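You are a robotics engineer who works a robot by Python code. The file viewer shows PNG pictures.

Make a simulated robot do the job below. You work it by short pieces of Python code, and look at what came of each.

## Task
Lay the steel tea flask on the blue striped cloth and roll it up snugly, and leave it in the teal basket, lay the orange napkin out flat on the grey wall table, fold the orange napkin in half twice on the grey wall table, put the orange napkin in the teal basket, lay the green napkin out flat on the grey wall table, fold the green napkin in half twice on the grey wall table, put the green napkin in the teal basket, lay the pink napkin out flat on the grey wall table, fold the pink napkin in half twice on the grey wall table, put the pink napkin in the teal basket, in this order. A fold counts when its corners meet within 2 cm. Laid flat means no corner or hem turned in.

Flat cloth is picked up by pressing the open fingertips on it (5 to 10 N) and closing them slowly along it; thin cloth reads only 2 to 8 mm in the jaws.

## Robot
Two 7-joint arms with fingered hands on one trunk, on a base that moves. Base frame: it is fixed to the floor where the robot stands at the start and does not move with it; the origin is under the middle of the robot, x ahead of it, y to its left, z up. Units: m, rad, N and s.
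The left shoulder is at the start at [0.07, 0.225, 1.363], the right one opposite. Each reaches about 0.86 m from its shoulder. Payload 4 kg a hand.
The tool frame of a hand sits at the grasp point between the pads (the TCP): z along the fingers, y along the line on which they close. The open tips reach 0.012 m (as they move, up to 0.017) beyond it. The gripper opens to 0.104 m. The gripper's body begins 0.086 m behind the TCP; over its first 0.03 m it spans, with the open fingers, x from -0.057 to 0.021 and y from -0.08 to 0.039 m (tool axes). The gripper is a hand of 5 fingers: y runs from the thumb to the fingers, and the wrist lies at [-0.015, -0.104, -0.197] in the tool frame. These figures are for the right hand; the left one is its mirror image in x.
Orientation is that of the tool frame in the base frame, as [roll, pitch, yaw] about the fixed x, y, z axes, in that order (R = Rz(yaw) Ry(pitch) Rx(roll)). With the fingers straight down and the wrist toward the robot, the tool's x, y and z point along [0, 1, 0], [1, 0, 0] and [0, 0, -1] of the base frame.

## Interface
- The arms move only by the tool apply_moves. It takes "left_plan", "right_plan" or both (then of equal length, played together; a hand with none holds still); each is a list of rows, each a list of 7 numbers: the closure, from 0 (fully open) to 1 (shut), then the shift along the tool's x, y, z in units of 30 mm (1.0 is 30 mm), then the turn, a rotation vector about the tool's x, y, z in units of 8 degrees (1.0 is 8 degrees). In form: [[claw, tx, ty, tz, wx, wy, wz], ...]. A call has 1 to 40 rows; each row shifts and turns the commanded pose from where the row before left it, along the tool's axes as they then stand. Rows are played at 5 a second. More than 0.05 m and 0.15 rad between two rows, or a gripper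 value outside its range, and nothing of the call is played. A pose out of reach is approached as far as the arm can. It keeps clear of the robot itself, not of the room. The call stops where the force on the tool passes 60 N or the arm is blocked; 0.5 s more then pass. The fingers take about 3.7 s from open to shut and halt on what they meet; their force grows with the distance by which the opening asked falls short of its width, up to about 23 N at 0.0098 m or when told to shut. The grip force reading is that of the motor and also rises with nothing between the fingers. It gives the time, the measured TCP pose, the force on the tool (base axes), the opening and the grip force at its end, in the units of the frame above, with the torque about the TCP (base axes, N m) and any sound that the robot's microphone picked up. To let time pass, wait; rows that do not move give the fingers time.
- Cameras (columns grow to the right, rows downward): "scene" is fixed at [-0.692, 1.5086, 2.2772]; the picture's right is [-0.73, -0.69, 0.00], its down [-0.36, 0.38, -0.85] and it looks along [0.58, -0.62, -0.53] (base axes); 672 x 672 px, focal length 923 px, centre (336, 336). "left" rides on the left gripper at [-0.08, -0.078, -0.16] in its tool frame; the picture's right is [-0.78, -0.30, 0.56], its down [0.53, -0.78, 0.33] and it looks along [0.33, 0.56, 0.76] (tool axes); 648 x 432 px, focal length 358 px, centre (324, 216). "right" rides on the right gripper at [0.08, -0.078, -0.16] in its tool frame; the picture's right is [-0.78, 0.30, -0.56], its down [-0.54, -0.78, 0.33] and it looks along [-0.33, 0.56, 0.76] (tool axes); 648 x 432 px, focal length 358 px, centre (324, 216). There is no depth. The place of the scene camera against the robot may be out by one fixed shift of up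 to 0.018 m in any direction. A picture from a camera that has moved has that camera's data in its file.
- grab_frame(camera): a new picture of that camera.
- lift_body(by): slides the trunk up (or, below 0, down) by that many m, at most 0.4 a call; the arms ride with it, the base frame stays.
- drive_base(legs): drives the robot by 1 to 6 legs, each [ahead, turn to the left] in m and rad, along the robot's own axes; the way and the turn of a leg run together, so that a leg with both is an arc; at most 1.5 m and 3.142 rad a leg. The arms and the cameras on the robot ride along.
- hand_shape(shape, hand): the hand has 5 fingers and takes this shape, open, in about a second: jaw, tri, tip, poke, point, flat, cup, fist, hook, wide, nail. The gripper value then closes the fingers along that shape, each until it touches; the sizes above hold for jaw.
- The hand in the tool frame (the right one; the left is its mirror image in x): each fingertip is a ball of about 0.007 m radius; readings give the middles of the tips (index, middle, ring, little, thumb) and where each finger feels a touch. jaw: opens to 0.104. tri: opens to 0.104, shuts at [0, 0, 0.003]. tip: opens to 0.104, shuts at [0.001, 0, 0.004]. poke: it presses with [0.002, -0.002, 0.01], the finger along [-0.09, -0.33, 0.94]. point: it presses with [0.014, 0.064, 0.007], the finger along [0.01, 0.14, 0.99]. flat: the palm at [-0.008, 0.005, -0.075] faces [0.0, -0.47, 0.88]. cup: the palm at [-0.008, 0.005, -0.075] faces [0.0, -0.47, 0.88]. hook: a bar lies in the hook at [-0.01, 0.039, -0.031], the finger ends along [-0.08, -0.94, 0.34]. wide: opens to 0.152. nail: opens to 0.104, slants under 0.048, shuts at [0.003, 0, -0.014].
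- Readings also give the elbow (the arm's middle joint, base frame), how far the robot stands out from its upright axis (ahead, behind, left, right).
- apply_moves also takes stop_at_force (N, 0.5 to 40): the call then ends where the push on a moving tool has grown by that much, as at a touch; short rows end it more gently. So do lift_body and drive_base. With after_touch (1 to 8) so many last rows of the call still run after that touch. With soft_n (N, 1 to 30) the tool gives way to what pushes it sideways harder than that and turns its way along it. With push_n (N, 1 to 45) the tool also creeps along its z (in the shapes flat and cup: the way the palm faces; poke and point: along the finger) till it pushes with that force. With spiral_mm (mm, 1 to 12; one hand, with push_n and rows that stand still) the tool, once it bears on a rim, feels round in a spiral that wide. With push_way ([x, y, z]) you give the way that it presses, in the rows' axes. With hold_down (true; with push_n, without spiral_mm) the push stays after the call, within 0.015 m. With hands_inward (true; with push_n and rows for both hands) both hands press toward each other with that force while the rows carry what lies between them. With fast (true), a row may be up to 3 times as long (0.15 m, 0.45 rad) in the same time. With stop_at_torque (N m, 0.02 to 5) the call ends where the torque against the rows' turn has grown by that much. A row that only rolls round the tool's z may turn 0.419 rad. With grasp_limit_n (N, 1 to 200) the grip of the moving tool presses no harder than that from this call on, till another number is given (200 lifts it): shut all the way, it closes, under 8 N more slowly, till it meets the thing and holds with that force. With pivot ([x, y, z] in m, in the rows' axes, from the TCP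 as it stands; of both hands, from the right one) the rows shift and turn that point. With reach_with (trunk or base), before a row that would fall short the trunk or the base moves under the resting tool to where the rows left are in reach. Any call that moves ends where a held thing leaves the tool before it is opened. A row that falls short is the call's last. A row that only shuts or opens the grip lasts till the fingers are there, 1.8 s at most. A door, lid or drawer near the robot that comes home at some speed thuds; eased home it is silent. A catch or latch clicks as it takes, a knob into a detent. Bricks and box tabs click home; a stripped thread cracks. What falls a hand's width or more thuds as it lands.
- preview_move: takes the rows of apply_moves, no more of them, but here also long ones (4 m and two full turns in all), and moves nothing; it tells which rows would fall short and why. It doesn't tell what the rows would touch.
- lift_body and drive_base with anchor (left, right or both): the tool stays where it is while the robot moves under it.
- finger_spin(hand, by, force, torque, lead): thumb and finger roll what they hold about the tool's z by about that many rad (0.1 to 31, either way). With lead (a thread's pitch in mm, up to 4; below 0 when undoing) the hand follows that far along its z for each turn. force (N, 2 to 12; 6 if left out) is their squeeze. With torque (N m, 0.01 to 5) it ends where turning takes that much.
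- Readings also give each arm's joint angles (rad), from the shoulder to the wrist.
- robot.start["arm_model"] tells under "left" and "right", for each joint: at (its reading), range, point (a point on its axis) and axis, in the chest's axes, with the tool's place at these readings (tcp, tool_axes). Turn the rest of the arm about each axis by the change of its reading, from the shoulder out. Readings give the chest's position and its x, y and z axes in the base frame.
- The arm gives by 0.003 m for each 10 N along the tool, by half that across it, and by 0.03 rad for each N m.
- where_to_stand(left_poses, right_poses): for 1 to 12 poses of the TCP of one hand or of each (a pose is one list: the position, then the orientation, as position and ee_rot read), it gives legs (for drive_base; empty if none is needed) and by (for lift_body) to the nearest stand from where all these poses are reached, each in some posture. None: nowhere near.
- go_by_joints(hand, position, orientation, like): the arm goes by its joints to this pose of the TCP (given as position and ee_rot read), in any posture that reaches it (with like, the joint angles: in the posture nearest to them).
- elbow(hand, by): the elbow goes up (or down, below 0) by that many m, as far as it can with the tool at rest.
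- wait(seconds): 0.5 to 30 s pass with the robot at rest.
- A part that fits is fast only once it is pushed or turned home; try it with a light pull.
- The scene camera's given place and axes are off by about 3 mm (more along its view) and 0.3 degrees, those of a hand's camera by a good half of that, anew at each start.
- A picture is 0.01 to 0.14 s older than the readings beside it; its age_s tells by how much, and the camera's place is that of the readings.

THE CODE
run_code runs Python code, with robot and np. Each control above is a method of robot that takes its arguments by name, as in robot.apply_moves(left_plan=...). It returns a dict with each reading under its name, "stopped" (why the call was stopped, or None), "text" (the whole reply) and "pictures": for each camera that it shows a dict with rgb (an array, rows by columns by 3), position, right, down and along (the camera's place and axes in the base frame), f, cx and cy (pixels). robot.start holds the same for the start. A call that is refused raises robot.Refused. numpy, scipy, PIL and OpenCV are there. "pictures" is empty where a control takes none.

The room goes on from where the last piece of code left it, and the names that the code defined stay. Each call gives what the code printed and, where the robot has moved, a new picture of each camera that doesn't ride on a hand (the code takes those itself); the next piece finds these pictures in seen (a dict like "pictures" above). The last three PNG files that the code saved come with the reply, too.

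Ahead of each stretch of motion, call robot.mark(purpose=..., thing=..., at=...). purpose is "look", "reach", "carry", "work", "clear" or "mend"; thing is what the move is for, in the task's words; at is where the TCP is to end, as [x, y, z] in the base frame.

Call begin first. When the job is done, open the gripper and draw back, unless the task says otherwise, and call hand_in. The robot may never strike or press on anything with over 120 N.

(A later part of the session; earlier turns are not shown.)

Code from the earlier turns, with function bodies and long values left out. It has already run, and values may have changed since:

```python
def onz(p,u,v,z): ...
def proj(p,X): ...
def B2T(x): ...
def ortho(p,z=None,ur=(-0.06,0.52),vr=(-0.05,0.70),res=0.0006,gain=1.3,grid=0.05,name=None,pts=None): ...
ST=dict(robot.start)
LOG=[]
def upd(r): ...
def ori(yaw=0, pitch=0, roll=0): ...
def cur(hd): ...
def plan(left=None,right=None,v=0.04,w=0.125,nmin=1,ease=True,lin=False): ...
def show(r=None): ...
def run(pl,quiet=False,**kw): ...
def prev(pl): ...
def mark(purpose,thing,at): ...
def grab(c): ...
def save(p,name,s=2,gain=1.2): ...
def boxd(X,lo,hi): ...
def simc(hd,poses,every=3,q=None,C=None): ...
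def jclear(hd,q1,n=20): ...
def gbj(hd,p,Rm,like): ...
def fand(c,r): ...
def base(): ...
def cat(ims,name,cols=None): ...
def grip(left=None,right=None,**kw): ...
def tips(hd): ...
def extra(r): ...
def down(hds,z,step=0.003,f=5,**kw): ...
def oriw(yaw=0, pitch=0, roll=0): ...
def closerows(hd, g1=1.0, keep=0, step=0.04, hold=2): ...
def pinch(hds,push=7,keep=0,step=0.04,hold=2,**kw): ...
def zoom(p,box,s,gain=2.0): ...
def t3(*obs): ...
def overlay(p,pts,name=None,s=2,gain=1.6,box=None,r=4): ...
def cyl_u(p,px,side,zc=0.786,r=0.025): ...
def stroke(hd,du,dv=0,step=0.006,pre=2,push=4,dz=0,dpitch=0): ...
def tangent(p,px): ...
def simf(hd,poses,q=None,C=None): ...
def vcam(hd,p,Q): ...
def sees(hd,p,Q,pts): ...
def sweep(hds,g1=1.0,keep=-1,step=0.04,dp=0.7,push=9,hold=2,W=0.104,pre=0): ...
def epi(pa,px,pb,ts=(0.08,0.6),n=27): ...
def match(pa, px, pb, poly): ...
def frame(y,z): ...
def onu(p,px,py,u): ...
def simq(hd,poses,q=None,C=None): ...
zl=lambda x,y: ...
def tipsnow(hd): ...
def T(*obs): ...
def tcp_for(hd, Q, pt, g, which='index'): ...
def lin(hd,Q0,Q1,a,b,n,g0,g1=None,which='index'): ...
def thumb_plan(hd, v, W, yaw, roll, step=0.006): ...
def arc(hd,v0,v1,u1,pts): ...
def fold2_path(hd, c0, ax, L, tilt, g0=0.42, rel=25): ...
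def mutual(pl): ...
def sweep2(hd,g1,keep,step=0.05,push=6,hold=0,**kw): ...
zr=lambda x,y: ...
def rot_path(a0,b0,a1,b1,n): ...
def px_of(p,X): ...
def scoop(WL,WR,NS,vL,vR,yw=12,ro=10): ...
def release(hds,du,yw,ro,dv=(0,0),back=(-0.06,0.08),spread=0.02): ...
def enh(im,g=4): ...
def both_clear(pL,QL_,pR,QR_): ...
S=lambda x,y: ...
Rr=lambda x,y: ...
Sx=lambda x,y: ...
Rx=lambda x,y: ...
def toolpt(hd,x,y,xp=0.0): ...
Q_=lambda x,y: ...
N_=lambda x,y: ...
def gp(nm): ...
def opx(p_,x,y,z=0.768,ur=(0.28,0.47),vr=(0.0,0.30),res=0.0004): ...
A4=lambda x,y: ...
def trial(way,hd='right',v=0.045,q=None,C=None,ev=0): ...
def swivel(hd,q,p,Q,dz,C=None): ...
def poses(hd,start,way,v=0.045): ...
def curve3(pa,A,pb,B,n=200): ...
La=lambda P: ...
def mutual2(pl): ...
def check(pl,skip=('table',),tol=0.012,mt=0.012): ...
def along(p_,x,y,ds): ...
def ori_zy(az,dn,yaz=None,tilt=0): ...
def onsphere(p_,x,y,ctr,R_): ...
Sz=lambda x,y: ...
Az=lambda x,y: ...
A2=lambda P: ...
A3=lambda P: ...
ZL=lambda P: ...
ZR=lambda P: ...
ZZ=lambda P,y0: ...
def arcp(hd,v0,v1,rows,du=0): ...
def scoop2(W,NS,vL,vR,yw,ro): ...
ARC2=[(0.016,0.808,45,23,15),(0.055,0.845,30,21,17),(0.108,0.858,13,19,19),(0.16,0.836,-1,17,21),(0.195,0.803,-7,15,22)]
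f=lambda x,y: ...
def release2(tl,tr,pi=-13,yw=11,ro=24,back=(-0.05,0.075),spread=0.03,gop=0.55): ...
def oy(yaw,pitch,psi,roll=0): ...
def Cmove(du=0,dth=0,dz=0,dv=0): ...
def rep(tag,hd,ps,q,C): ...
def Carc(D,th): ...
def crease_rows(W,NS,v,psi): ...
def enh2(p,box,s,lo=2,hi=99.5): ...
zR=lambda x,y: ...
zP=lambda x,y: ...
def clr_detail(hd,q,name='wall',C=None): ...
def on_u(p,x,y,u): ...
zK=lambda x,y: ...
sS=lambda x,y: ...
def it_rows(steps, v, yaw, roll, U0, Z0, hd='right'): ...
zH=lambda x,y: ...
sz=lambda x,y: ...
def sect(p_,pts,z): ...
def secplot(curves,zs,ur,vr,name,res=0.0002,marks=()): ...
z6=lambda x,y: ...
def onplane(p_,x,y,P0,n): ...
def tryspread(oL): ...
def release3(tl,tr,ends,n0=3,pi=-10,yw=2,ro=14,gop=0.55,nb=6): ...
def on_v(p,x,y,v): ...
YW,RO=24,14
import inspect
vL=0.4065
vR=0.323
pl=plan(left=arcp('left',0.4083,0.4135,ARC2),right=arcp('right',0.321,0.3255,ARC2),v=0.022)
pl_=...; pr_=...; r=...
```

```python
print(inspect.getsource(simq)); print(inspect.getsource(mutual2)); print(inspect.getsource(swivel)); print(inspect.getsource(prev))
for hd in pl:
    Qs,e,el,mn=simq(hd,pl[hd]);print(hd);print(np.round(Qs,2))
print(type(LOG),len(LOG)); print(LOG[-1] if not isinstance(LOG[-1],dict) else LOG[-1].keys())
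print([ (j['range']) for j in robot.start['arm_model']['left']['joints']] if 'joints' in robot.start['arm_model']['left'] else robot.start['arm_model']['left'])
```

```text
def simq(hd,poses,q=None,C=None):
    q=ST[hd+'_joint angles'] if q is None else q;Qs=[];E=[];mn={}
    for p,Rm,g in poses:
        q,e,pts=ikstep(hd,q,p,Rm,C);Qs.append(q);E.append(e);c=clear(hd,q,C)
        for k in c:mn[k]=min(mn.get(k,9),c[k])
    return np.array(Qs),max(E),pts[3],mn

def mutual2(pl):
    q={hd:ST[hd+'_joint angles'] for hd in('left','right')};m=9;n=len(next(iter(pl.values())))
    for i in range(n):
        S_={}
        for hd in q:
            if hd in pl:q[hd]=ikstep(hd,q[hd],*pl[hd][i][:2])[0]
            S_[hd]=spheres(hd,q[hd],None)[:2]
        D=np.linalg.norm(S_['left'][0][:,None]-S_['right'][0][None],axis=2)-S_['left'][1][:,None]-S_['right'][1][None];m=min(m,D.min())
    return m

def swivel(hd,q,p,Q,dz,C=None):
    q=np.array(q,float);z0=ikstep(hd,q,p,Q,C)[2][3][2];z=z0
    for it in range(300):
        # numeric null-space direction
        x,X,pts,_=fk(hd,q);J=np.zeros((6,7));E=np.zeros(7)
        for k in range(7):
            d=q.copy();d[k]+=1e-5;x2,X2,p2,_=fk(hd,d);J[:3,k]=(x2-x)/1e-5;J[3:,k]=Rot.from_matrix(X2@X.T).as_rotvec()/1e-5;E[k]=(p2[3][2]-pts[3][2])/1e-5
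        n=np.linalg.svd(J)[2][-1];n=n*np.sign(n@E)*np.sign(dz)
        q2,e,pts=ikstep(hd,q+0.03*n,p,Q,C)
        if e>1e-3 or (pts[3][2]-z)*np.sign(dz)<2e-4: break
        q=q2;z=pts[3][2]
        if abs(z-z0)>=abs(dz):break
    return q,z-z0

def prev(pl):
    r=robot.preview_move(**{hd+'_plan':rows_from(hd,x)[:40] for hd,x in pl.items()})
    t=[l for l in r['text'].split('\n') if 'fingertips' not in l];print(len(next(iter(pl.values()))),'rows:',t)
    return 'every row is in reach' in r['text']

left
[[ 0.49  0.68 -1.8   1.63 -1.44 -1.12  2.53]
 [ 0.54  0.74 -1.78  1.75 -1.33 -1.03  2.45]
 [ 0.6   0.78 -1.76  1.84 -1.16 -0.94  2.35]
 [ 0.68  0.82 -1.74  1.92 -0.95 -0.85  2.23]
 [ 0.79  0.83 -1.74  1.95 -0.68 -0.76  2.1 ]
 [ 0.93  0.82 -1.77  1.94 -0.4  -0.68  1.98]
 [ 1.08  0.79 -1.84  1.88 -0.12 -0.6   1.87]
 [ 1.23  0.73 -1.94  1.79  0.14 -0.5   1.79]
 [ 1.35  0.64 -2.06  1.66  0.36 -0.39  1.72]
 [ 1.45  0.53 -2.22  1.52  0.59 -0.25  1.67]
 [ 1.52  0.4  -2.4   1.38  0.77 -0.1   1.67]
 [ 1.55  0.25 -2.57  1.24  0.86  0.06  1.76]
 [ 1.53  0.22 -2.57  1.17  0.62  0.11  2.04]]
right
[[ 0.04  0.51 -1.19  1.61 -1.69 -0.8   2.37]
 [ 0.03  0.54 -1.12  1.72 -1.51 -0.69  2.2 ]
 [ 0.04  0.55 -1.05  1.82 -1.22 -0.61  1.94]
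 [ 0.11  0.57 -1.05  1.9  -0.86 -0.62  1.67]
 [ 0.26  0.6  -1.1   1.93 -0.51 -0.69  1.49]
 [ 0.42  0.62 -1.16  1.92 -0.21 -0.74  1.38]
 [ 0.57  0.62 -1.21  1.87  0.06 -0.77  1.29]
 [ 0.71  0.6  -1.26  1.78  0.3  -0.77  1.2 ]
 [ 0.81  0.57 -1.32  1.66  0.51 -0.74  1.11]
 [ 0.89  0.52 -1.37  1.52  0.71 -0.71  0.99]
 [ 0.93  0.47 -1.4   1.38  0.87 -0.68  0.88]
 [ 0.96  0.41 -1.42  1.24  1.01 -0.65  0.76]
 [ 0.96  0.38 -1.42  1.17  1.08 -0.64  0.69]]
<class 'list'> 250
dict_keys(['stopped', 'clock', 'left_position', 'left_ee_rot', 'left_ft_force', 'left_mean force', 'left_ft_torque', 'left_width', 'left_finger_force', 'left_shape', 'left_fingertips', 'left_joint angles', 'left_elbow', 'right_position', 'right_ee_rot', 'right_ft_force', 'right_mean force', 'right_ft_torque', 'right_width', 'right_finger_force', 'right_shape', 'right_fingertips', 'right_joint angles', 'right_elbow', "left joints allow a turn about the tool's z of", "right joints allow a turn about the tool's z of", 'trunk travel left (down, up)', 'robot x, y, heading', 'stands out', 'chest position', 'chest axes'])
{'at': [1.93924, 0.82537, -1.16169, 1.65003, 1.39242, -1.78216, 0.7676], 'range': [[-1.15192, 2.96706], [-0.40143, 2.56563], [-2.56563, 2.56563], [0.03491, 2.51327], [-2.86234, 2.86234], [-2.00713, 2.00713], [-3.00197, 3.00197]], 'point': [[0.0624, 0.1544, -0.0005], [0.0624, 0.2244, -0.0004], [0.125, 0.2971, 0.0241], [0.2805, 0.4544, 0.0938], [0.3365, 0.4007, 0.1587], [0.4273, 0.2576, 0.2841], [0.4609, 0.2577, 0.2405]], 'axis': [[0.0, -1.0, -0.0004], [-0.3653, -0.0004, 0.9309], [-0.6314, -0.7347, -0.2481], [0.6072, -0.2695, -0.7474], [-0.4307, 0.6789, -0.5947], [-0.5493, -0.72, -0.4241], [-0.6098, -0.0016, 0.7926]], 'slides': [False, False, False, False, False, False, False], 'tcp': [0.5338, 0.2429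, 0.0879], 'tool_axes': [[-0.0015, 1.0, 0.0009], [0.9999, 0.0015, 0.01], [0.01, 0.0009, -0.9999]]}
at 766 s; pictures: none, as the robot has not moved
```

```python
for i,r_ in enumerate(LOG):
    if r_['clock']>470:
        pL=B2T(np.array(r_['left_position']))
        print(i,round(r_['clock'],1),np.round(pL,3),np.round(r_['left_joint angles'],2),np.round(B2T(np.array(r_['left_elbow'])),3),round(r_['left_width'],3),round(r_['chest position'][2],3))
```

```text
0.66 -1.01  1.62 -1.81 -0.94  2.48] [-0.361  0.745  0.993] 0.0 1.264
178 511.2 [0.198 0.482 0.798] [ 0.83  0.56 -1.18  1.31  0.87 -0.85  0.71] [-0.118  0.721  1.073] 0.0 1.263
179 514.9 [0.218 0.482 0.778] [ 0.85  0.47 -1.17  1.11  0.96 -0.83  0.6 ] [-0.102  0.695  1.07 ] 0.0 1.263
180 518.8 [0.162 0.489 0.868] [ 0.77  0.74 -1.14  1.75  0.57 -0.98  1.04] [-0.152  0.771  1.086] 0.051 1.264
181 521.7 [0.164 0.48  0.786] [ 0.76  0.62 -1.22  1.46  0.72 -0.81  0.75] [-0.138  0.739  1.067] 0.051 1.264
182 522.8 [0.163 0.479 0.776] [ 0.75  0.61 -1.22  1.44  0.71 -0.79  0.75] [-0.14   0.736  1.063] 0.051 1.264
183 528.2 [-0.03   0.372  0.774] [ 0.38  0.57 -1.23  1.97  0.13 -1.15  1.17] [-0.223  0.721  0.998] 0.051 1.264
184 532.3 [-0.022  0.413  0.761] [-0.13  0.64 -0.97  1.69 -1.84 -0.55  2.5 ] [-0.361  0.74   0.99 ] 0.074 1.264
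185 536.7 [0.004 0.41  0.783] [-0.07  0.6  -1.02  1.59 -2.02 -0.74  2.67] [-0.345  0.728  0.981] 0.024 1.263
186 539.5 [-0.002  0.41   0.776] [-0.08  0.6  -1.02  1.6  -2.   -0.71  2.65] [-0.348  0.728  0.981] 0.0 1.263
187 541.0 [-0.002  0.41   0.776] [-0.08  0.6  -1.02  1.6  -2.   -0.71  2.65] [-0.348  0.728  0.981] 0.0 1.263
188 544.2 [0.195 0.417 0.802] [ 1.08  0.51 -1.63  1.22  1.35 -0.52  0.53] [-0.073  0.707  1.123] 0.0 1.264
189 548.4 [0.212 0.418 0.788] [ 1.06  0.41 -1.56  0.99  1.57 -0.61  0.32] [-0.064  0.677  1.111] 0.015 1.264
190 551.4 [0.187 0.443 0.866] [ 1.15  0.7  -1.63  1.54  0.96 -0.54  0.95] [-0.094  0.759  1.154] 0.052 1.264
191 552.9 [0.187 0.443 0.866] [ 1.15  0.7  -1.63  1.54  0.96 -0.54  0.95] [-0.094  0.759  1.154] 0.052 1.264
192 555.8 [-0.04   0.56   0.869] [ 0.25  1.4  -1.22  2.24 -0.71 -0.4   1.91] [-0.314  0.879  1.192] 0.052 1.264
193 557.5 [-0.04  0.56  0.87] [ 0.25  1.4  -1.22  2.24 -0.71 -0.4   1.91] [-0.314  0.879  1.192] 0.052 1.264
194 561.8 [-0.04   0.56   0.869] [ 0.25  1.4  -1.22  2.24 -0.71 -0.4   1.91] [-0.314  0.879  1.192] 0.052 1.264
195 565.7 [-0.04   0.56   0.869] [ 0.25  1.4  -1.22  2.23 -0.71 -0.4   1.91] [-0.314  0.879  1.192] 0.052 1.264
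196 568.3 [-0.04   0.56   0.869] [ 0.25  1.4  -1.22  2.23 -0.71 -0.4   1.91] [-0.314  0.879  1.192] 0.052 1.264
197 570.7 [-0.039  0.56   0.869] [ 0.25  1.4  -1.22  2.23 -0.72 -0.4   1.91] [-0.314  0.879  1.192] 0.052 1.264
198 576.5 [-0.091  0.545  0.855] [-0.1   1.11 -1.3   2.24 -1.25 -1.19  1.93] [-0.349  0.843  1.1  ] 0.052 1.265
199 579.6 [0.02  0.58  0.854] [-0.1   1.11 -1.3   2.24 -1.25 -1.19  1.93] [-0.264  0.854  1.101] 0.052 1.265
200 586.9 [0.019 0.58  0.855] [-0.1   1.11 -1.3   2.24 -1.25 -1.19  1.92] [-0.264  0.855  1.1  ] 0.052 1.264
201 589.6 [0.019 0.58  0.855] [-0.1   1.11 -1.3   2.24 -1.25 -1.19  1.93] [-0.264  0.854  1.101] 0.052 1.265
202 593.5 [0.019 0.58  0.855] [-0.1   1.11 -1.3   2.24 -1.25 -1.19  1.93] [-0.264  0.855  1.101] 0.052 1.264
203 595.4 [-0.092  0.545  0.855] [-0.1   1.11 -1.3   2.24 -1.25 -1.19  1.93] [-0.353  0.843  1.1  ] 0.052 1.264
204 598.1 [-0.093  0.545  0.855] [-0.1   1.11 -1.3   2.24 -1.25 -1.19  1.93] [-0.353  0.843  1.1  ] 0.052 1.264
205 599.9 [-0.093  0.545  0.855] [-0.09  1.11 -1.31  2.24 -1.25 -1.19  1.93] [-0.352  0.843  1.101] 0.052 1.264
206 602.2 [-0.093  0.545  0.855] [-0.09  1.11 -1.31  2.24 -1.25 -1.19  1.93] [-0.352  0.843  1.1  ] 0.052 1.264
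207 603.3 [-0.093  0.545  0.855] [-0.09  1.11 -1.31  2.24 -1.25 -1.19  1.93] [-0.352  0.842  1.101] 0.052 1.265
208 604.8 [-0.093  0.545  0.855] [-0.09  1.11 -1.31  2.24 -1.25 -1.19  1.93] [-0.352  0.842  1.101] 0.052 1.265
209 607.7 [-0.094  0.545  0.855] [-0.09  1.11 -1.31  2.24 -1.25 -1.19  1.93] [-0.352  0.842  1.101] 0.052 1.265
210 610.9 [-0.093  0.545  0.855] [-0.09  1.11 -1.31  2.24 -1.25 -1.19  1.93] [-0.352  0.843  1.101] 0.052 1.265
211 613.8 [-0.093  0.545  0.855] [-0.09  1.11 -1.31  2.24 -1.25 -1.19  1.93] [-0.352  0.842  1.101] 0.052 1.264
212 616.0 [-0.093  0.545  0.855] [-0.09  1.11 -1.31  2.24 -1.25 -1.19  1.93] [-0.352  0.842  1.101] 0.052 1.265
213 619.8 [-0.093  0.545  0.855] [-0.09  1.11 -1.31  2.24 -1.25 -1.19  1.93] [-0.352  0.843  1.101] 0.052 1.265
214 621.0 [-0.093  0.545  0.855] [-0.09  1.11 -1.31  2.24 -1.25 -1.19  1.93] [-0.352  0.843  1.101] 0.052 1.264
215 623.5 [-0.093  0.545  0.855] [-0.09  1.11 -1.31  2.24 -1.25 -1.19  1.93] [-0.352  0.843  1.1  ] 0.052 1.264
216 626.2 [-0.093  0.545  0.855] [-0.09  1.11 -1.31  2.24 -1.25 -1.19  1.93] [-0.352  0.843  1.1  ] 0.052 1.264
217 627.6 [-0.093  0.545  0.855] [-0.09  1.11 -1.31  2.24 -1.25 -1.19  1.93] [-0.352  0.843  1.1  ] 0.052 1.264
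218 632.4 [-0.093  0.545  0.855] [-0.09  1.11 -1.31  2.24 -1.25 -1.19  1.93] [-0.352  0.842  1.101] 0.052 1.265
219 638.3 [-0.02  0.47  0.93] [-0.04  0.92 -1.06  2.38 -0.78 -1.15  2.67] [-0.339  0.807  1.048] 0.046 1.264
220 646.5 [-0.02  0.47  0.93] [-0.04  0.92 -1.06  2.38 -0.78 -1.15  2.67] [-0.339  0.807  1.048] 0.047 1.264
221 656.0 [-0.02  0.47  0.93] [-0.04  0.92 -1.06  2.38 -0.78 -1.15  2.67] [-0.339  0.807  1.048] 0.047 1.264
222 669.2 [0.061 0.516 0.94 ] [ 0.57  1.2  -1.16  1.84 -0.44  0.28  2.67] [-0.261  0.86   1.153] 0.047 1.264
223 671.1 [0.061 0.515 0.94 ] [ 0.57  1.2  -1.16  1.84 -0.44  0.28  2.67] [-0.261  0.86   1.153] 0.047 1.264
224 675.9 [0.073 0.4   1.027] [ 1.18  1.04 -1.67  1.95 -0.26  0.15  2.74] [-0.171  0.834  1.192] 0.039 1.265
225 681.6 [0.064 0.341 1.054] [ 1.34  0.91 -1.8   2.03 -0.21 -0.03  2.8 ] [-0.13   0.811  1.212] 0.01 1.265
226 687.7 [0.044 0.368 0.955] [ 0.84  0.93 -1.49  1.89 -0.31  0.1   2.6 ] [-0.182  0.813  1.124] 0.008 1.265
227 689.8 [0.047 0.384 0.932] [ 0.77  0.93 -1.44  1.83 -0.31  0.16  2.55] [-0.192  0.814  1.114] 0.008 1.265
228 691.8 [0.047 0.388 0.932] [ 0.76  0.94 -1.43  1.83 -0.31  0.18  2.55] [-0.194  0.816  1.115] 0.007 1.265
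229 698.7 [-0.051  0.471  0.874] [ 1.08  1.04 -1.88  2.35  0.28 -0.99  1.82] [-0.183  0.835  1.174] 0.007 1.265
230 706.0 [0.219 0.474 0.793] [ 1.33  0.47 -2.1   1.17  1.34 -0.35  1.02] [-0.047  0.698  1.182] 0.007 1.264
231 714.5 [0.262 0.474 0.78 ] [ 1.24  0.33 -1.98  0.83  1.63 -0.46  0.57] [-0.038  0.652  1.153] 0.015 1.264
232 717.9 [0.03  0.478 0.845] [ 1.32  0.86 -2.05  2.06  0.44 -0.8   1.59] [-0.122  0.801  1.2  ] 0.051 1.265
233 719.4 [0.03  0.478 0.845] [ 1.32  0.86 -2.05  2.06  0.44 -0.8   1.59] [-0.122  0.801  1.2  ] 0.051 1.265
234 721.3 [0.017 0.486 0.783] [ 1.14  0.84 -2.03  1.94  0.26 -0.74  1.66] [-0.132  0.795  1.16 ] 0.051 1.266
235 722.6 [0.018 0.486 0.775] [ 1.14  0.82 -2.05  1.91  0.24 -0.72  1.69] [-0.129  0.791  1.158] 0.051 1.266
236 724.9 [-0.028  0.484  0.775] [ 1.04  0.88 -2.02  2.03  0.1  -0.82  1.73] [-0.152  0.804  1.145] 0.052 1.266
237 728.6 [-0.013  0.481  0.751] [ 0.5   0.74 -1.9   1.67 -1.23 -1.29  2.43] [-0.223  0.769  1.038] 0.072 1.265
238 732.7 [0.003 0.477 0.782] [ 0.47  0.7  -1.87  1.62 -1.35 -1.43  2.47] [-0.226  0.759  1.028] 0.023 1.266
239 735.6 [-0.003  0.478  0.776] [ 0.46  0.7  -1.87  1.61 -1.36 -1.43  2.47] [-0.227  0.757  1.026] 0.0 1.266
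240 739.7 [0.199 0.479 0.797] [ 1.36  0.51 -2.11  1.28  1.19 -0.42  1.1 ] [-0.05   0.71   1.192] 0.0 1.265
241 742.3 [0.218 0.479 0.786] [ 1.32  0.45 -2.09  1.13  1.38 -0.4   0.9 ] [-0.044  0.691  1.18 ] 0.013 1.265
242 745.2 [0.146 0.48  0.841] [ 1.46  0.65 -2.13  1.65  0.82 -0.56  1.36] [-0.07   0.751  1.224] 0.051 1.265
243 746.4 [0.145 0.48  0.84 ] [ 1.46  0.65 -2.13  1.65  0.82 -0.56  1.36] [-0.07   0.751  1.224] 0.051 1.265
244 747.9 [0.145 0.478 0.785] [ 1.3   0.61 -2.08  1.52  0.68 -0.51  1.4 ] [-0.072  0.739  1.18 ] 0.051 1.265
245 748.8 [0.145 0.479 0.776] [ 1.27  0.61 -2.07  1.5   0.66 -0.5   1.4 ] [-0.073  0.737  1.174] 0.051 1.265
246 754.2 [-0.029  0.373  0.774] [ 0.93  0.58 -1.88  1.96  0.18 -1.06  1.71] [-0.112  0.726  1.088] 0.05 1.265
247 758.0 [-0.023  0.414  0.76 ] [ 0.49  0.72 -1.84  1.68 -1.38 -1.05  2.48] [-0.222  0.763  1.033] 0.073 1.265
248 762.5 [0.003 0.409 0.783] [ 0.47  0.66 -1.81  1.58 -1.51 -1.2   2.57] [-0.219  0.746  1.02 ] 0.024 1.265
249 765.4 [-0.002  0.408  0.775] [ 0.46  0.66 -1.81  1.58 -1.5  -1.18  2.56] [-0.222  0.745  1.019] 0.0 1.265
at 766 s; pictures: none, as the robot has not moved
```

```python
p,Q=cur('left');q0=np.array(ST['left_joint angles'])
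for dz in (-0.015,-0.025,-0.03,-0.035,-0.04):
    q,d=swivel('left',q0,p,Q,dz)
    Qs,e,el,mn=simq('left',pl['left'],q)
    print(dz,round(d,3),q.round(2),'->',Qs[-1].round(2),round(e,4),'min|q6|',abs(Qs[:,5]).min().round(2),el.round(3),{k:x for k,x in mn.items() if x<0.06})
    sv=ST['left_joint angles'];ST['left_joint angles']=q;print('  mutual',round(mutual2(pl),3));ST['left_joint angles']=sv
```

```text
-0.015 -0.015 [ 0.27  0.67 -1.52  1.57 -1.64 -1.    2.57] -> [ 1.34  0.4  -2.15  1.16  1.8  -0.25  0.48] 0.0002 min|q6| 0.17 [-0.044  0.677  1.186] {'table': 0.018, 'fan': 0.043}
  mutual 0.028
-0.025 -0.025 [ 0.13  0.65 -1.32  1.57 -1.77 -0.88  2.59] -> [ 1.26  0.44 -1.97  1.16  1.61 -0.34  0.52] 0.0002 min|q6| 0.32 [-0.056  0.688  1.165] {'table': 0.018, 'fan': 0.048}
  mutual 0.028
-0.03 -0.031 [ 0.05  0.63 -1.2   1.57 -1.85 -0.82  2.61] -> [ 1.18  0.47 -1.82  1.16  1.5  -0.42  0.52] 0.0002 min|q6| 0.41 [-0.066  0.694  1.146] {'table': 0.018, 'fan': 0.055}
  mutual 0.028
-0.035 -0.035 [-0.01  0.61 -1.1   1.57 -1.92 -0.76  2.63] -> [ 1.12  0.48 -1.71  1.16  1.43 -0.48  0.51] 0.0002 min|q6| 0.42 [-0.073  0.696  1.133] {'table': 0.018}
  mutual 0.028
-0.04 -0.04 [-0.08  0.58 -1.    1.57 -2.02 -0.7   2.67] -> [ 1.05  0.48 -1.57  1.16  1.36 -0.54  0.48] 0.0001 min|q6| 0.27 [-0.083  0.697  1.116] {'table': 0.018}
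  mutual 0.028
at 766 s; pictures: none, as the robot has not moved
```

```python
mark('work','pink napkin',pl['right'][-1][0])
r=upd(robot.elbow(hand='left',by=-0.033)); show(); print(r['stopped'])
pl=plan(left=arcp('left',0.4083,0.4135,ARC2),right=arcp('right',0.321,0.3255,ARC2),v=0.022)
okp=prev(pl)
if check(pl) and okp and not r['stopped']:
    r=run(pl); print(r['stopped'])
pl_=grab('left'); pr_=grab('right')
save(pl_,'l.png',1.5,1.1); save(pr_,'r.png',1.5,1.1)
print(tips('left')[[0,4]], tips('right')[[0,4]])
```

```text
left p [-0.0023  0.4084  0.7754] ypr [-23.6  52.1 -13.9] w 0.0 gf 7.9 F [ 3.  -0.3 -1.2] elb [-0.315  0.739  0.991] q [0.063, 0.642, -1.23, 1.581, -1.833, -0.841, 2.595]
right p [-0.0028  0.3208  0.7751] ypr [23.8 52.1 14.1] w 0.0 gf 7.6 F [ 0.3  0.9 -1.2] elb [-0.3   -0.035  0.967] q [0.038, 0.501, -1.22, 1.552, -1.772, -0.86, 2.442]
stopped None clock 767.8 chest [-0.3986  0.3294  1.2654]
None
13 rows: ['every row is in reach']
left 13 err 0.0002 elb [-0.063  0.692  1.151] {'table': 0.017, 'fan': 0.053} q [ 1.2   0.46 -1.86  1.16  1.54 -0.4   0.52] |q6|max 0.77
right 13 err 0.0001 elb [-0.067  0.009  1.089] {'table': 0.017} q [ 0.96  0.38 -1.43  1.16  1.08 -0.64  0.69] |q6|max 0.79
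between arms 0.028
OK
left p [0.1952 0.4124 0.8031] ypr [-15.2  -7.1 -21.9] w 0.0 gf 8.2 F [0.5 1.3 0.6] elb [-0.057  0.696  1.154] q [1.213, 0.469, -1.874, 1.197, 1.489, -0.394, 0.571]
right p [0.1955 0.3259 0.8035] ypr [15.  -7.  22.2] w 0.0 gf 7.6 F [ 0.9 -0.1 -0.9] elb [-0.062  0.004  1.088] q [0.956, 0.398, -1.419, 1.201, 1.054, -0.644, 0.712]
stopped None clock 771.6 chest [-0.3979  0.3293  1.2654]
 err left [ 0.0002 -0.0011  0.0001] 0.3
 err right [0.0005 0.0004 0.0005] 0.2
None
[[0.1984 0.4075 0.799 ]
 [0.1865 0.4125 0.8007]] [[0.2002 0.332  0.8   ]
 [0.1878 0.3264 0.8012]]
at 772 s; pictures: scene, l.png, r.png
```

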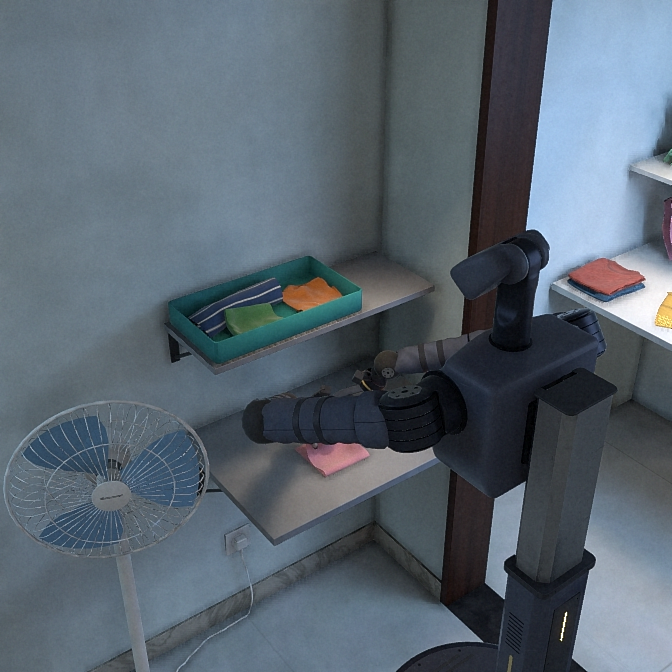

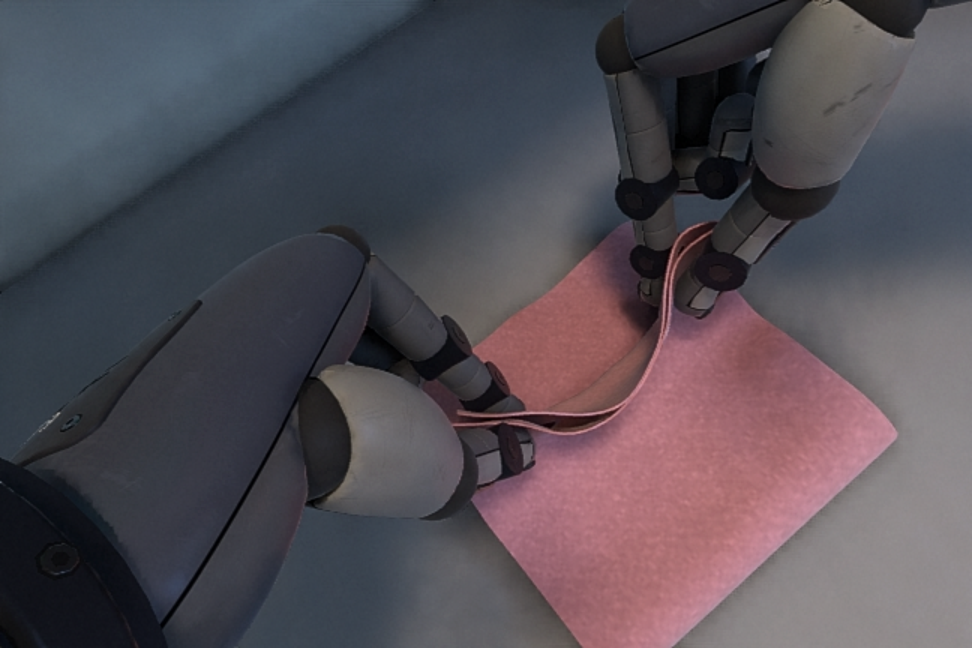

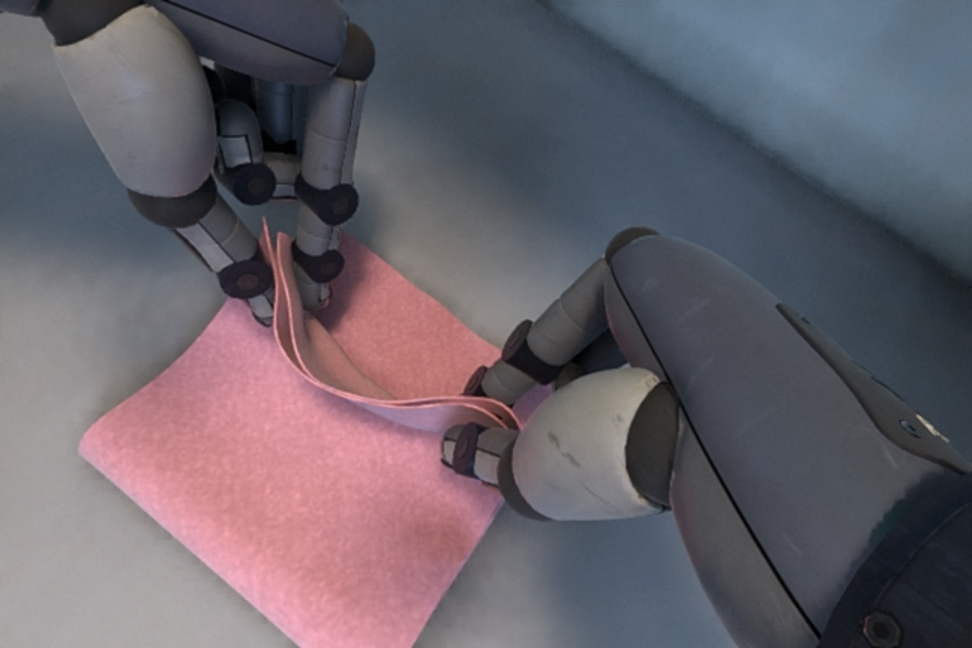

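```python
for nm,p,x,y,z in (('farR',pl_,626,221,0.7625),('farL',pr_,346,236,0.7625),('hem',pl_,540,299,0.7625),('hem',pr_,440,305,0.7625),('creaseR',pl_,897,435,0.766),('creaseL',pr_,80,447,0.766),('creaseL2',pr_,83,434,0.770)):
    print(nm,B2T(onz(p,*f(x,y),z)).round(4))
print('held upper',T((pl_,*f(459,410)),(pr_,*f(281,233))))
print('held crease',T((pl_,*f(715,224)),(pr_,*f(521,425))))
print('scene farL',B2T(onz(seen['scene'],296,449,0.7625)).round(4))
for i in (188,189,190): print(np.round(B2T(np.array(LOG[i]['left_position'])),4),np.round(B2T(np.array(LOG[i]['right_position'])),4))
```

```text
farR [0.2475 0.3011 0.7625]
farL [0.2412 0.4323 0.7625]
hem [0.2428 0.3597 0.7625]
hem [0.2426 0.3748 0.7625]
creaseR [0.1073 0.2987 0.766 ]
creaseL [0.1055 0.4363 0.766 ]
creaseL2 [0.1097 0.4374 0.77  ]
held upper (array([0.2007, 0.4206, 0.8213]), array([0.0009, 0.0009]))
held crease (array([0.1957, 0.3139, 0.8271]), array([0.0009, 0.0009]))
scene farL [0.2472 0.4258 0.7625]
[0.1949 0.4173 0.8019] [0.1941 0.3296 0.8035]
[0.2124 0.4184 0.7883] [0.2159 0.3295 0.7893]
[0.1868 0.4426 0.8664] [0.189  0.3063 0.8667]
at 772 s; pictures: none, as the robot has not moved
```

```python
pl=release2((0.2075,0.4135,0.787),(0.2105,0.3250,0.787))
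okp=prev(pl)
if check(pl) and okp:
    a={hd:x[:4] for hd,x in pl.items()};b={hd:x[4:] for hd,x in pl.items()}
    mark('work','pink napkin',a['right'][-1][0]); r=run(a,True); print(r['stopped'])
    if not r['stopped']:
        mark('clear','pink napkin',b['right'][-1][0]); r=run(b); print(r['stopped'])
    pl_=grab('left'); pr_=grab('right')
    save(pl_,'l.png',1.5,1.1); save(pr_,'r.png',1.5,1.1)
```

```text
14 rows: ['every row is in reach']
left 14 err 0.0001 elb [-0.073  0.738  1.203] {'shelf': 0.042, 'table': -0.001, 'fan': 0.042} q [ 1.37  0.62 -1.97  1.48  1.01 -0.37  1.13] |q6|max 0.62
right 14 err 0.0001 elb [-0.073 -0.042  1.117] {'shelf': 0.04, 'table': -0.001} q [ 1.03  0.55 -1.45  1.48  0.81 -0.69  1.02] |q6|max 0.72
between arms 0.02
OK
None
left p [0.1905 0.4366 0.8649] ypr [-14.   -0.  -20.3] w 0.0502 gf 0.1 F [ 0.5  0.5 -0.9] elb [-0.074  0.746  1.191] q [1.323, 0.644, -1.895, 1.506, 0.981, -0.41, 1.101]
right p [0.1933 0.3018 0.8649] ypr [14.   0.1 20. ] w 0.0515 gf 0.1 F [ 1.1 -0.5 -2. ] elb [-0.072 -0.046  1.111] q [1.002, 0.56, -1.421, 1.51, 0.78, -0.712, 1.028]
stopped None clock 776.0 chest [-0.3972  0.3296  1.265 ]
 err left [ 0.0007 -0.0002 -0.0005] 0.3
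 err right [ 0.0004 -0.     -0.0005] 0.1
None
at 776 s; pictures: scene, l.png, r.png
```

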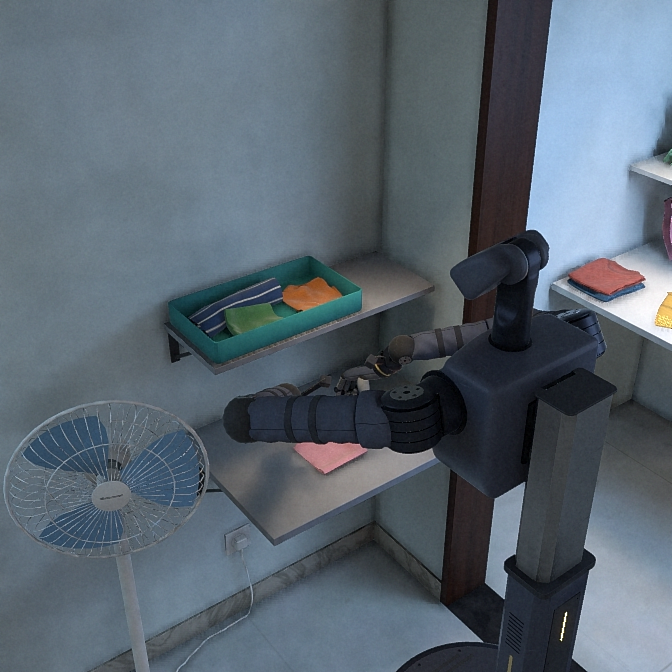

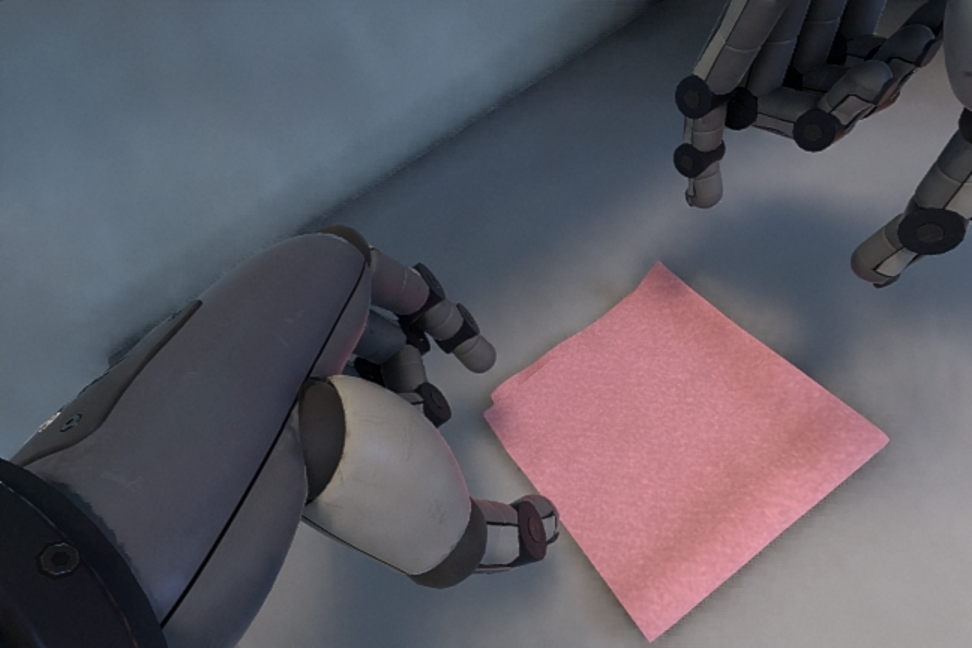

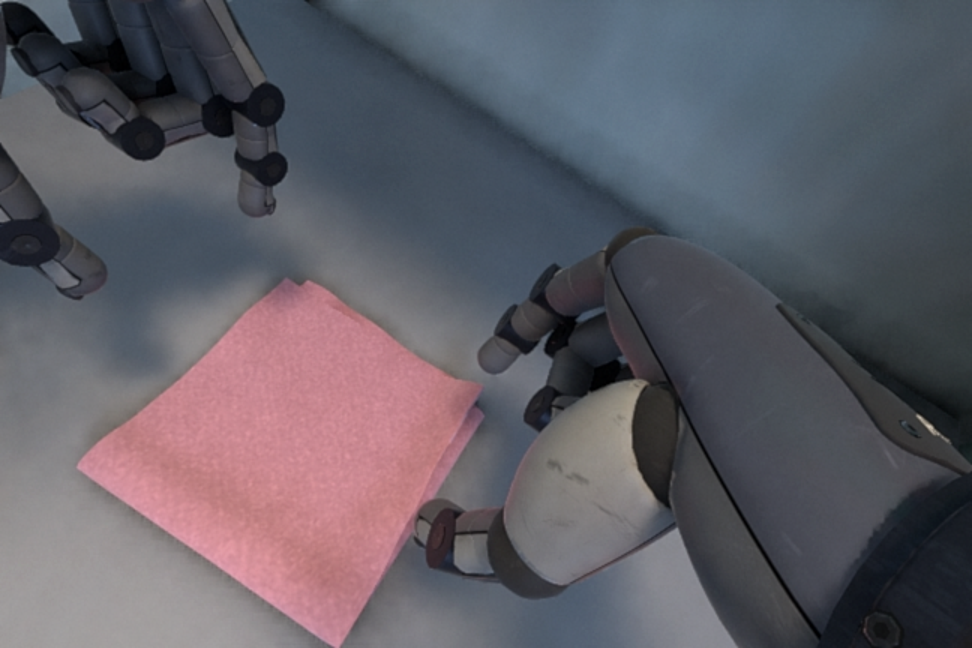

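```python
print('top corner',T((pl_,*f(484,414)),(pr_,*f(286,278))))
print('bottom corner',T((pl_,*f(490,395)),(pr_,*f(308,280))))
print('top crease end',T((pl_,*f(659,261)),(pr_,*f(483,386))))
print('bottom crease end',B2T(onz(pr_,*f(484,414),0.7635)).round(4))
print('nearR',T((pl_,*f(890,439)),(pr_,*f(339,650))))
print('nearL',T((pl_,*f(651,641)),(pr_,*f(78,466))))
cat([zoom(pl_,(300,230,380,300),7,1.3),zoom(pr_,(160,165,240,235),7,1.2),zoom(pl_,(400,150,480,220),7,1.3),zoom(pr_,(270,230,350,300),7,1.2)],'z.png',2)
ortho(pr_,0.766,(0.06,0.29),(0.25,0.49),0.0003,1.1,0.02,'o.png')
```

```text
top corner (array([0.2446, 0.4403, 0.765 ]), array([0.0006, 0.0006]))
bottom corner (array([0.253 , 0.4313, 0.763 ]), array([0.0008, 0.0008]))
top crease end (array([0.2517, 0.3095, 0.7819]), array([0.0006, 0.0006]))
bottom crease end [0.2465 0.3003 0.7635]
nearR (array([0.1158, 0.2949, 0.7689]), array([0.0008, 0.0008]))
nearL (array([0.1108, 0.4355, 0.7672]), array([0.0007, 0.0007]))
at 776 s; pictures: z.png, o.png
```

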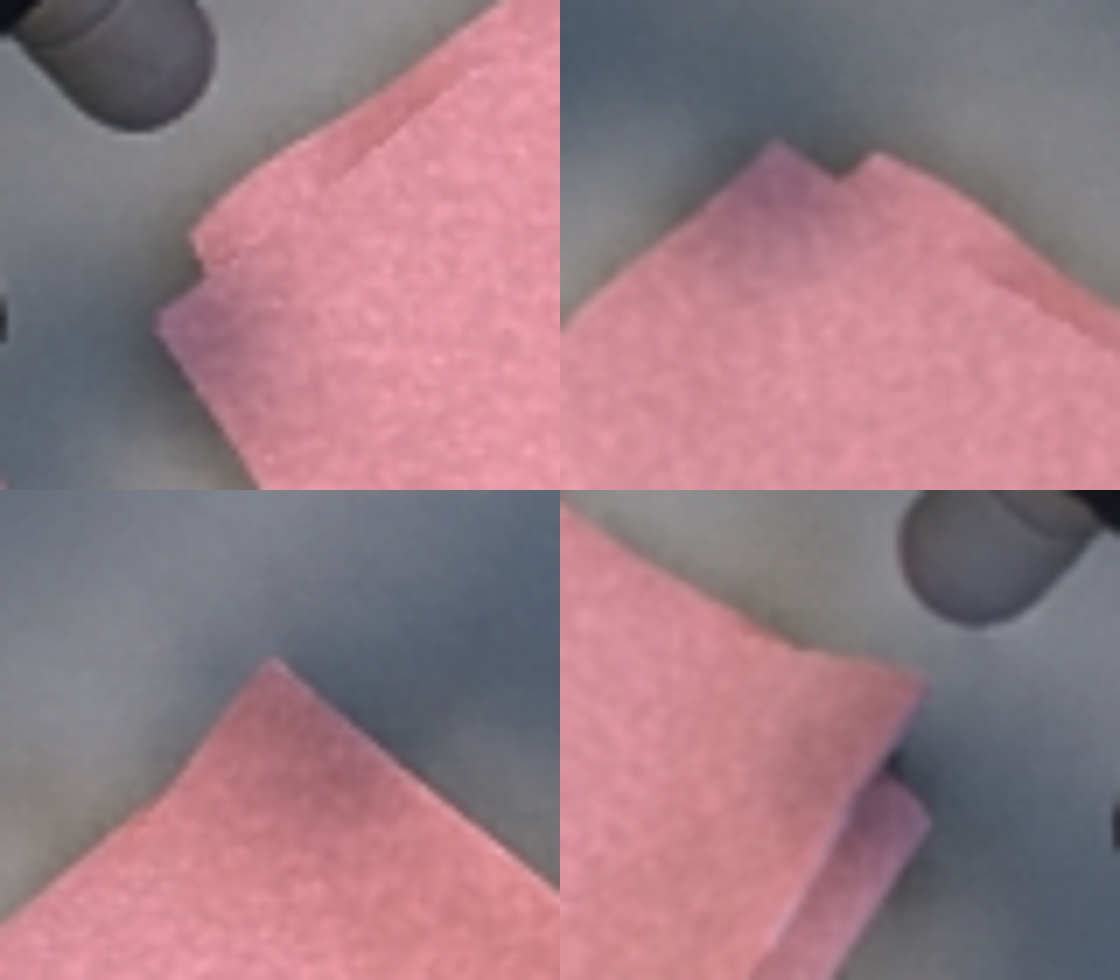

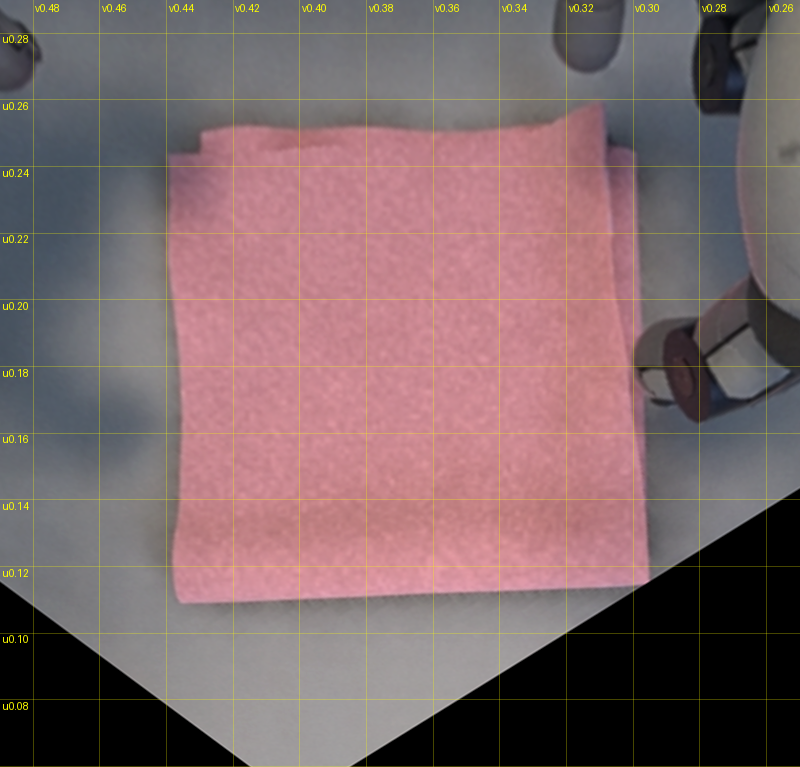

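```python
r=upd(robot.wait(seconds=1.5))
pl_=grab('left'); pr_=grab('right')
cat([zoom(pl_,(400,150,480,220),7,1.3),zoom(pr_,(270,230,350,300),7,1.2),zoom(pl_,(300,230,380,300),7,1.3),zoom(pr_,(160,165,240,235),7,1.2)],'z.png',2)
for z in (0.7625,0.765,0.768,0.771): print(z,B2T(onz(pr_,*f(484,414),z)).round(4), proj(pl_,onz(pr_,*f(484,414),z)))
print(B2T(pr_['position']),B2T(pl_['position']))
```

```text
0.7625 [0.2467 0.3006 0.7625] [450.7945 185.3107]
0.765 [0.2455 0.3006 0.765 ] [451.8508 184.5549]
0.768 [0.244  0.3006 0.768 ] [453.1428 183.6304]
0.771 [0.2426 0.3006 0.771 ] [454.462  182.6864]
[0.1118 0.303  1.0429] [0.1103 0.4373 1.0436]
at 777 s; pictures: scene, z.png
```

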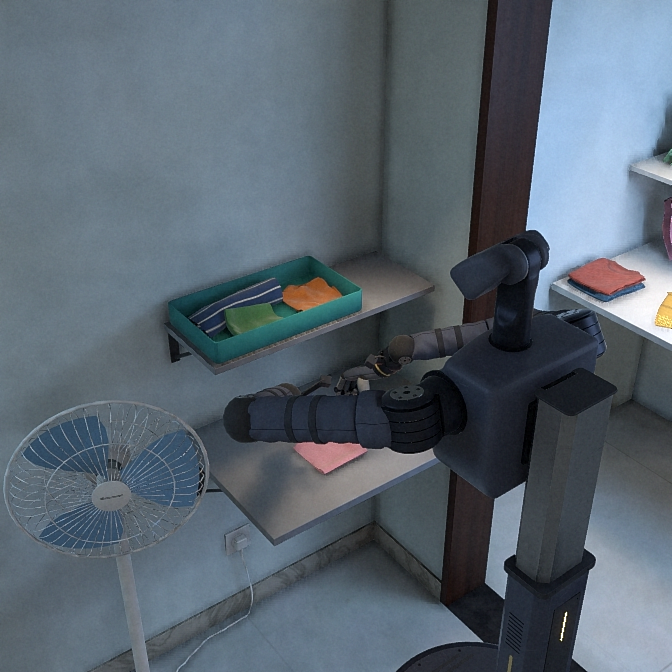

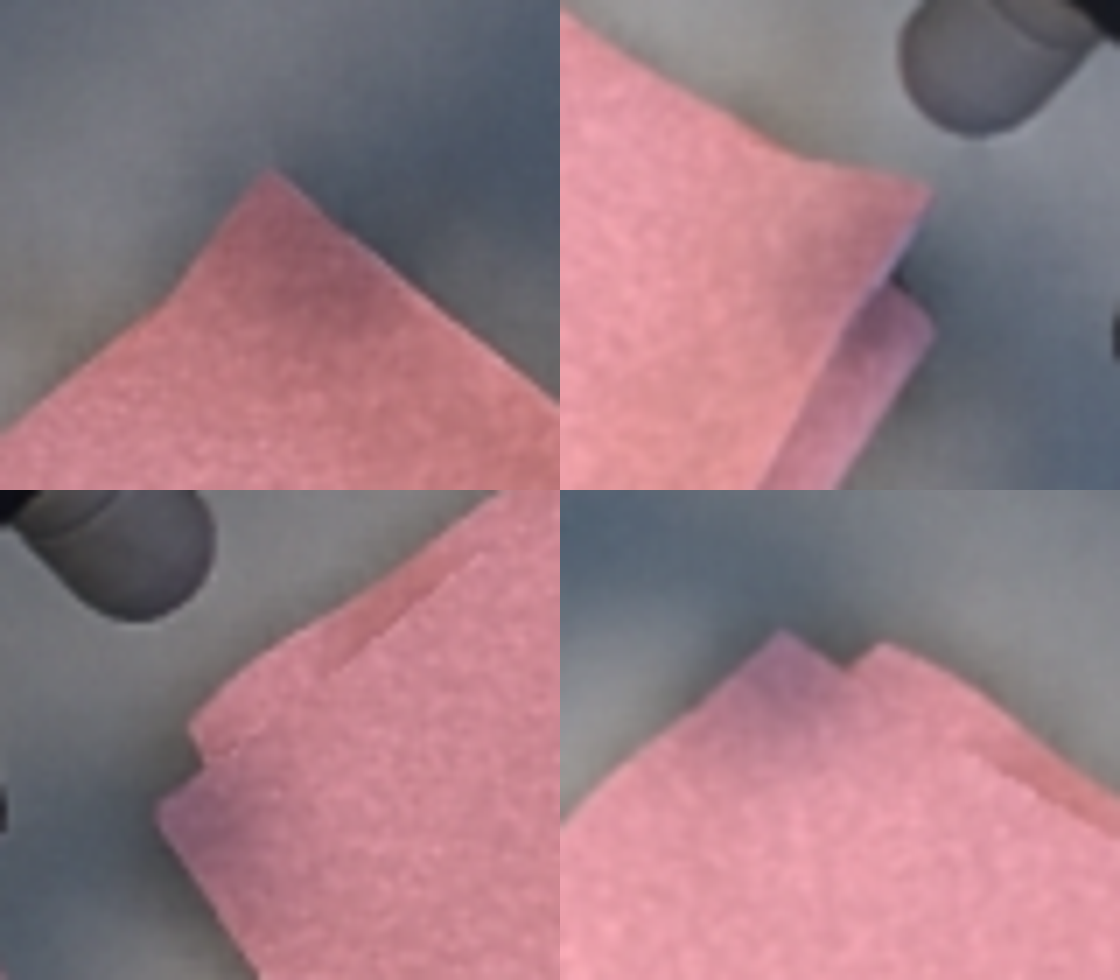

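```python
a=T((pl_,400+270/7,150+169/7),(pr_,270+(933-560)/7,230+188/7));print(a)
for z in (0.7625,0.765,0.768):
    b=B2T(onz(pr_,270+(935-560)/7,230+335/7,z));print(b.round(4),np.linalg.norm(a[0]-b).round(4))
print(T((pl_,300+157/7,230+(806-490)/7),(pr_,160+(783-560)/7,165+(628-490)/7)))
print(T((pl_,300+189/7,230+(724-490)/7),(pr_,160+(884-560)/7,165+(642-490)/7)))
```

```text
(array([0.2528, 0.3092, 0.7808]), array([0.0003, 0.0003]))
[0.2457 0.299  0.7625] 0.0221
[0.2445 0.2991 0.765 ] 0.0205
[0.2431 0.2991 0.768 ] 0.019
(array([0.2447, 0.44  , 0.7661]), array([0.0005, 0.0005]))
(array([0.2528, 0.431 , 0.7632]), array([0.0006, 0.0006]))
at 777 s; pictures: none, as the robot has not moved
```

```python
Qp=ori(12,-8,14)
p1=tcp_for('right',Qp,(0.2435,0.3235,0.797),0.5)
pl=plan(right=[(p1,Qp,0.5)],v=0.025)
p2=tcp_for('right',Qp,(0.2375,0.3160,0.767),0.5)
pl2={'right':[(p1+(p2-p1)*(i+1)/9,Qp,0.5) for i in range(9)]}
okp=prev(pl)
if check({'right':pl['right']+pl2['right']}) and okp:
    mark('work','pink napkin',p2)
    r=run(pl,True); print(r['stopped'],tips('right')[[0,4]])
    r=run(pl2,stop_at_force=5); print(r['stopped'],tips('right')[[0,4]])
    pl_=grab('left'); pr_=grab('right')
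    save(pl_,'l.png',1.5,1.1); save(pr_,'r.png',1.5,1.1)
```

```text
4 rows: ['every row is in reach']
right 13 err 0.0 elb [-0.059  0.025  1.092] {'shelf': 0.058, 'table': -0.005} q [ 0.99  0.33 -1.51  1.08  0.95 -0.67  0.81] |q6|max 0.74
between arms 0.07
OK
None [[0.2419 0.3233 0.7969]
 [0.179  0.3078 0.8075]]
left p [0.1901 0.4366 0.8652] ypr [-14.1   0.  -20.3] w 0.0502 gf 0.0 F [ 0.3  0.4 -1. ] elb [-0.073  0.746  1.192] q [1.323, 0.642, -1.897, 1.503, 0.984, -0.408, 1.098]
right p [0.2079 0.3082 0.7786] ypr [12.2 -7.9 13.8] w 0.0519 gf 0.0 F [0.6 0.4 3. ] elb [-0.054  0.021  1.092] q [0.988, 0.344, -1.499, 1.122, 0.911, -0.693, 0.838]
stopped stopped in row 9 (right hand): the force on the tool changed by as much as was asked; the commanded pose now lies on the row's line, as far along as the tool got clock 781.2 chest [-0.3981  0.3296  1.2657]
 err right [0.0015 0.0009 0.0037] 0.3
stopped in row 9 (right hand): the force on the tool changed by as much as was asked; the commanded pose now lies on the row's line, as far along as the tool got [[0.2378 0.3167 0.7699]
 [0.175  0.3009 0.7805]]
at 781 s; pictures: scene, l.png, r.png
```

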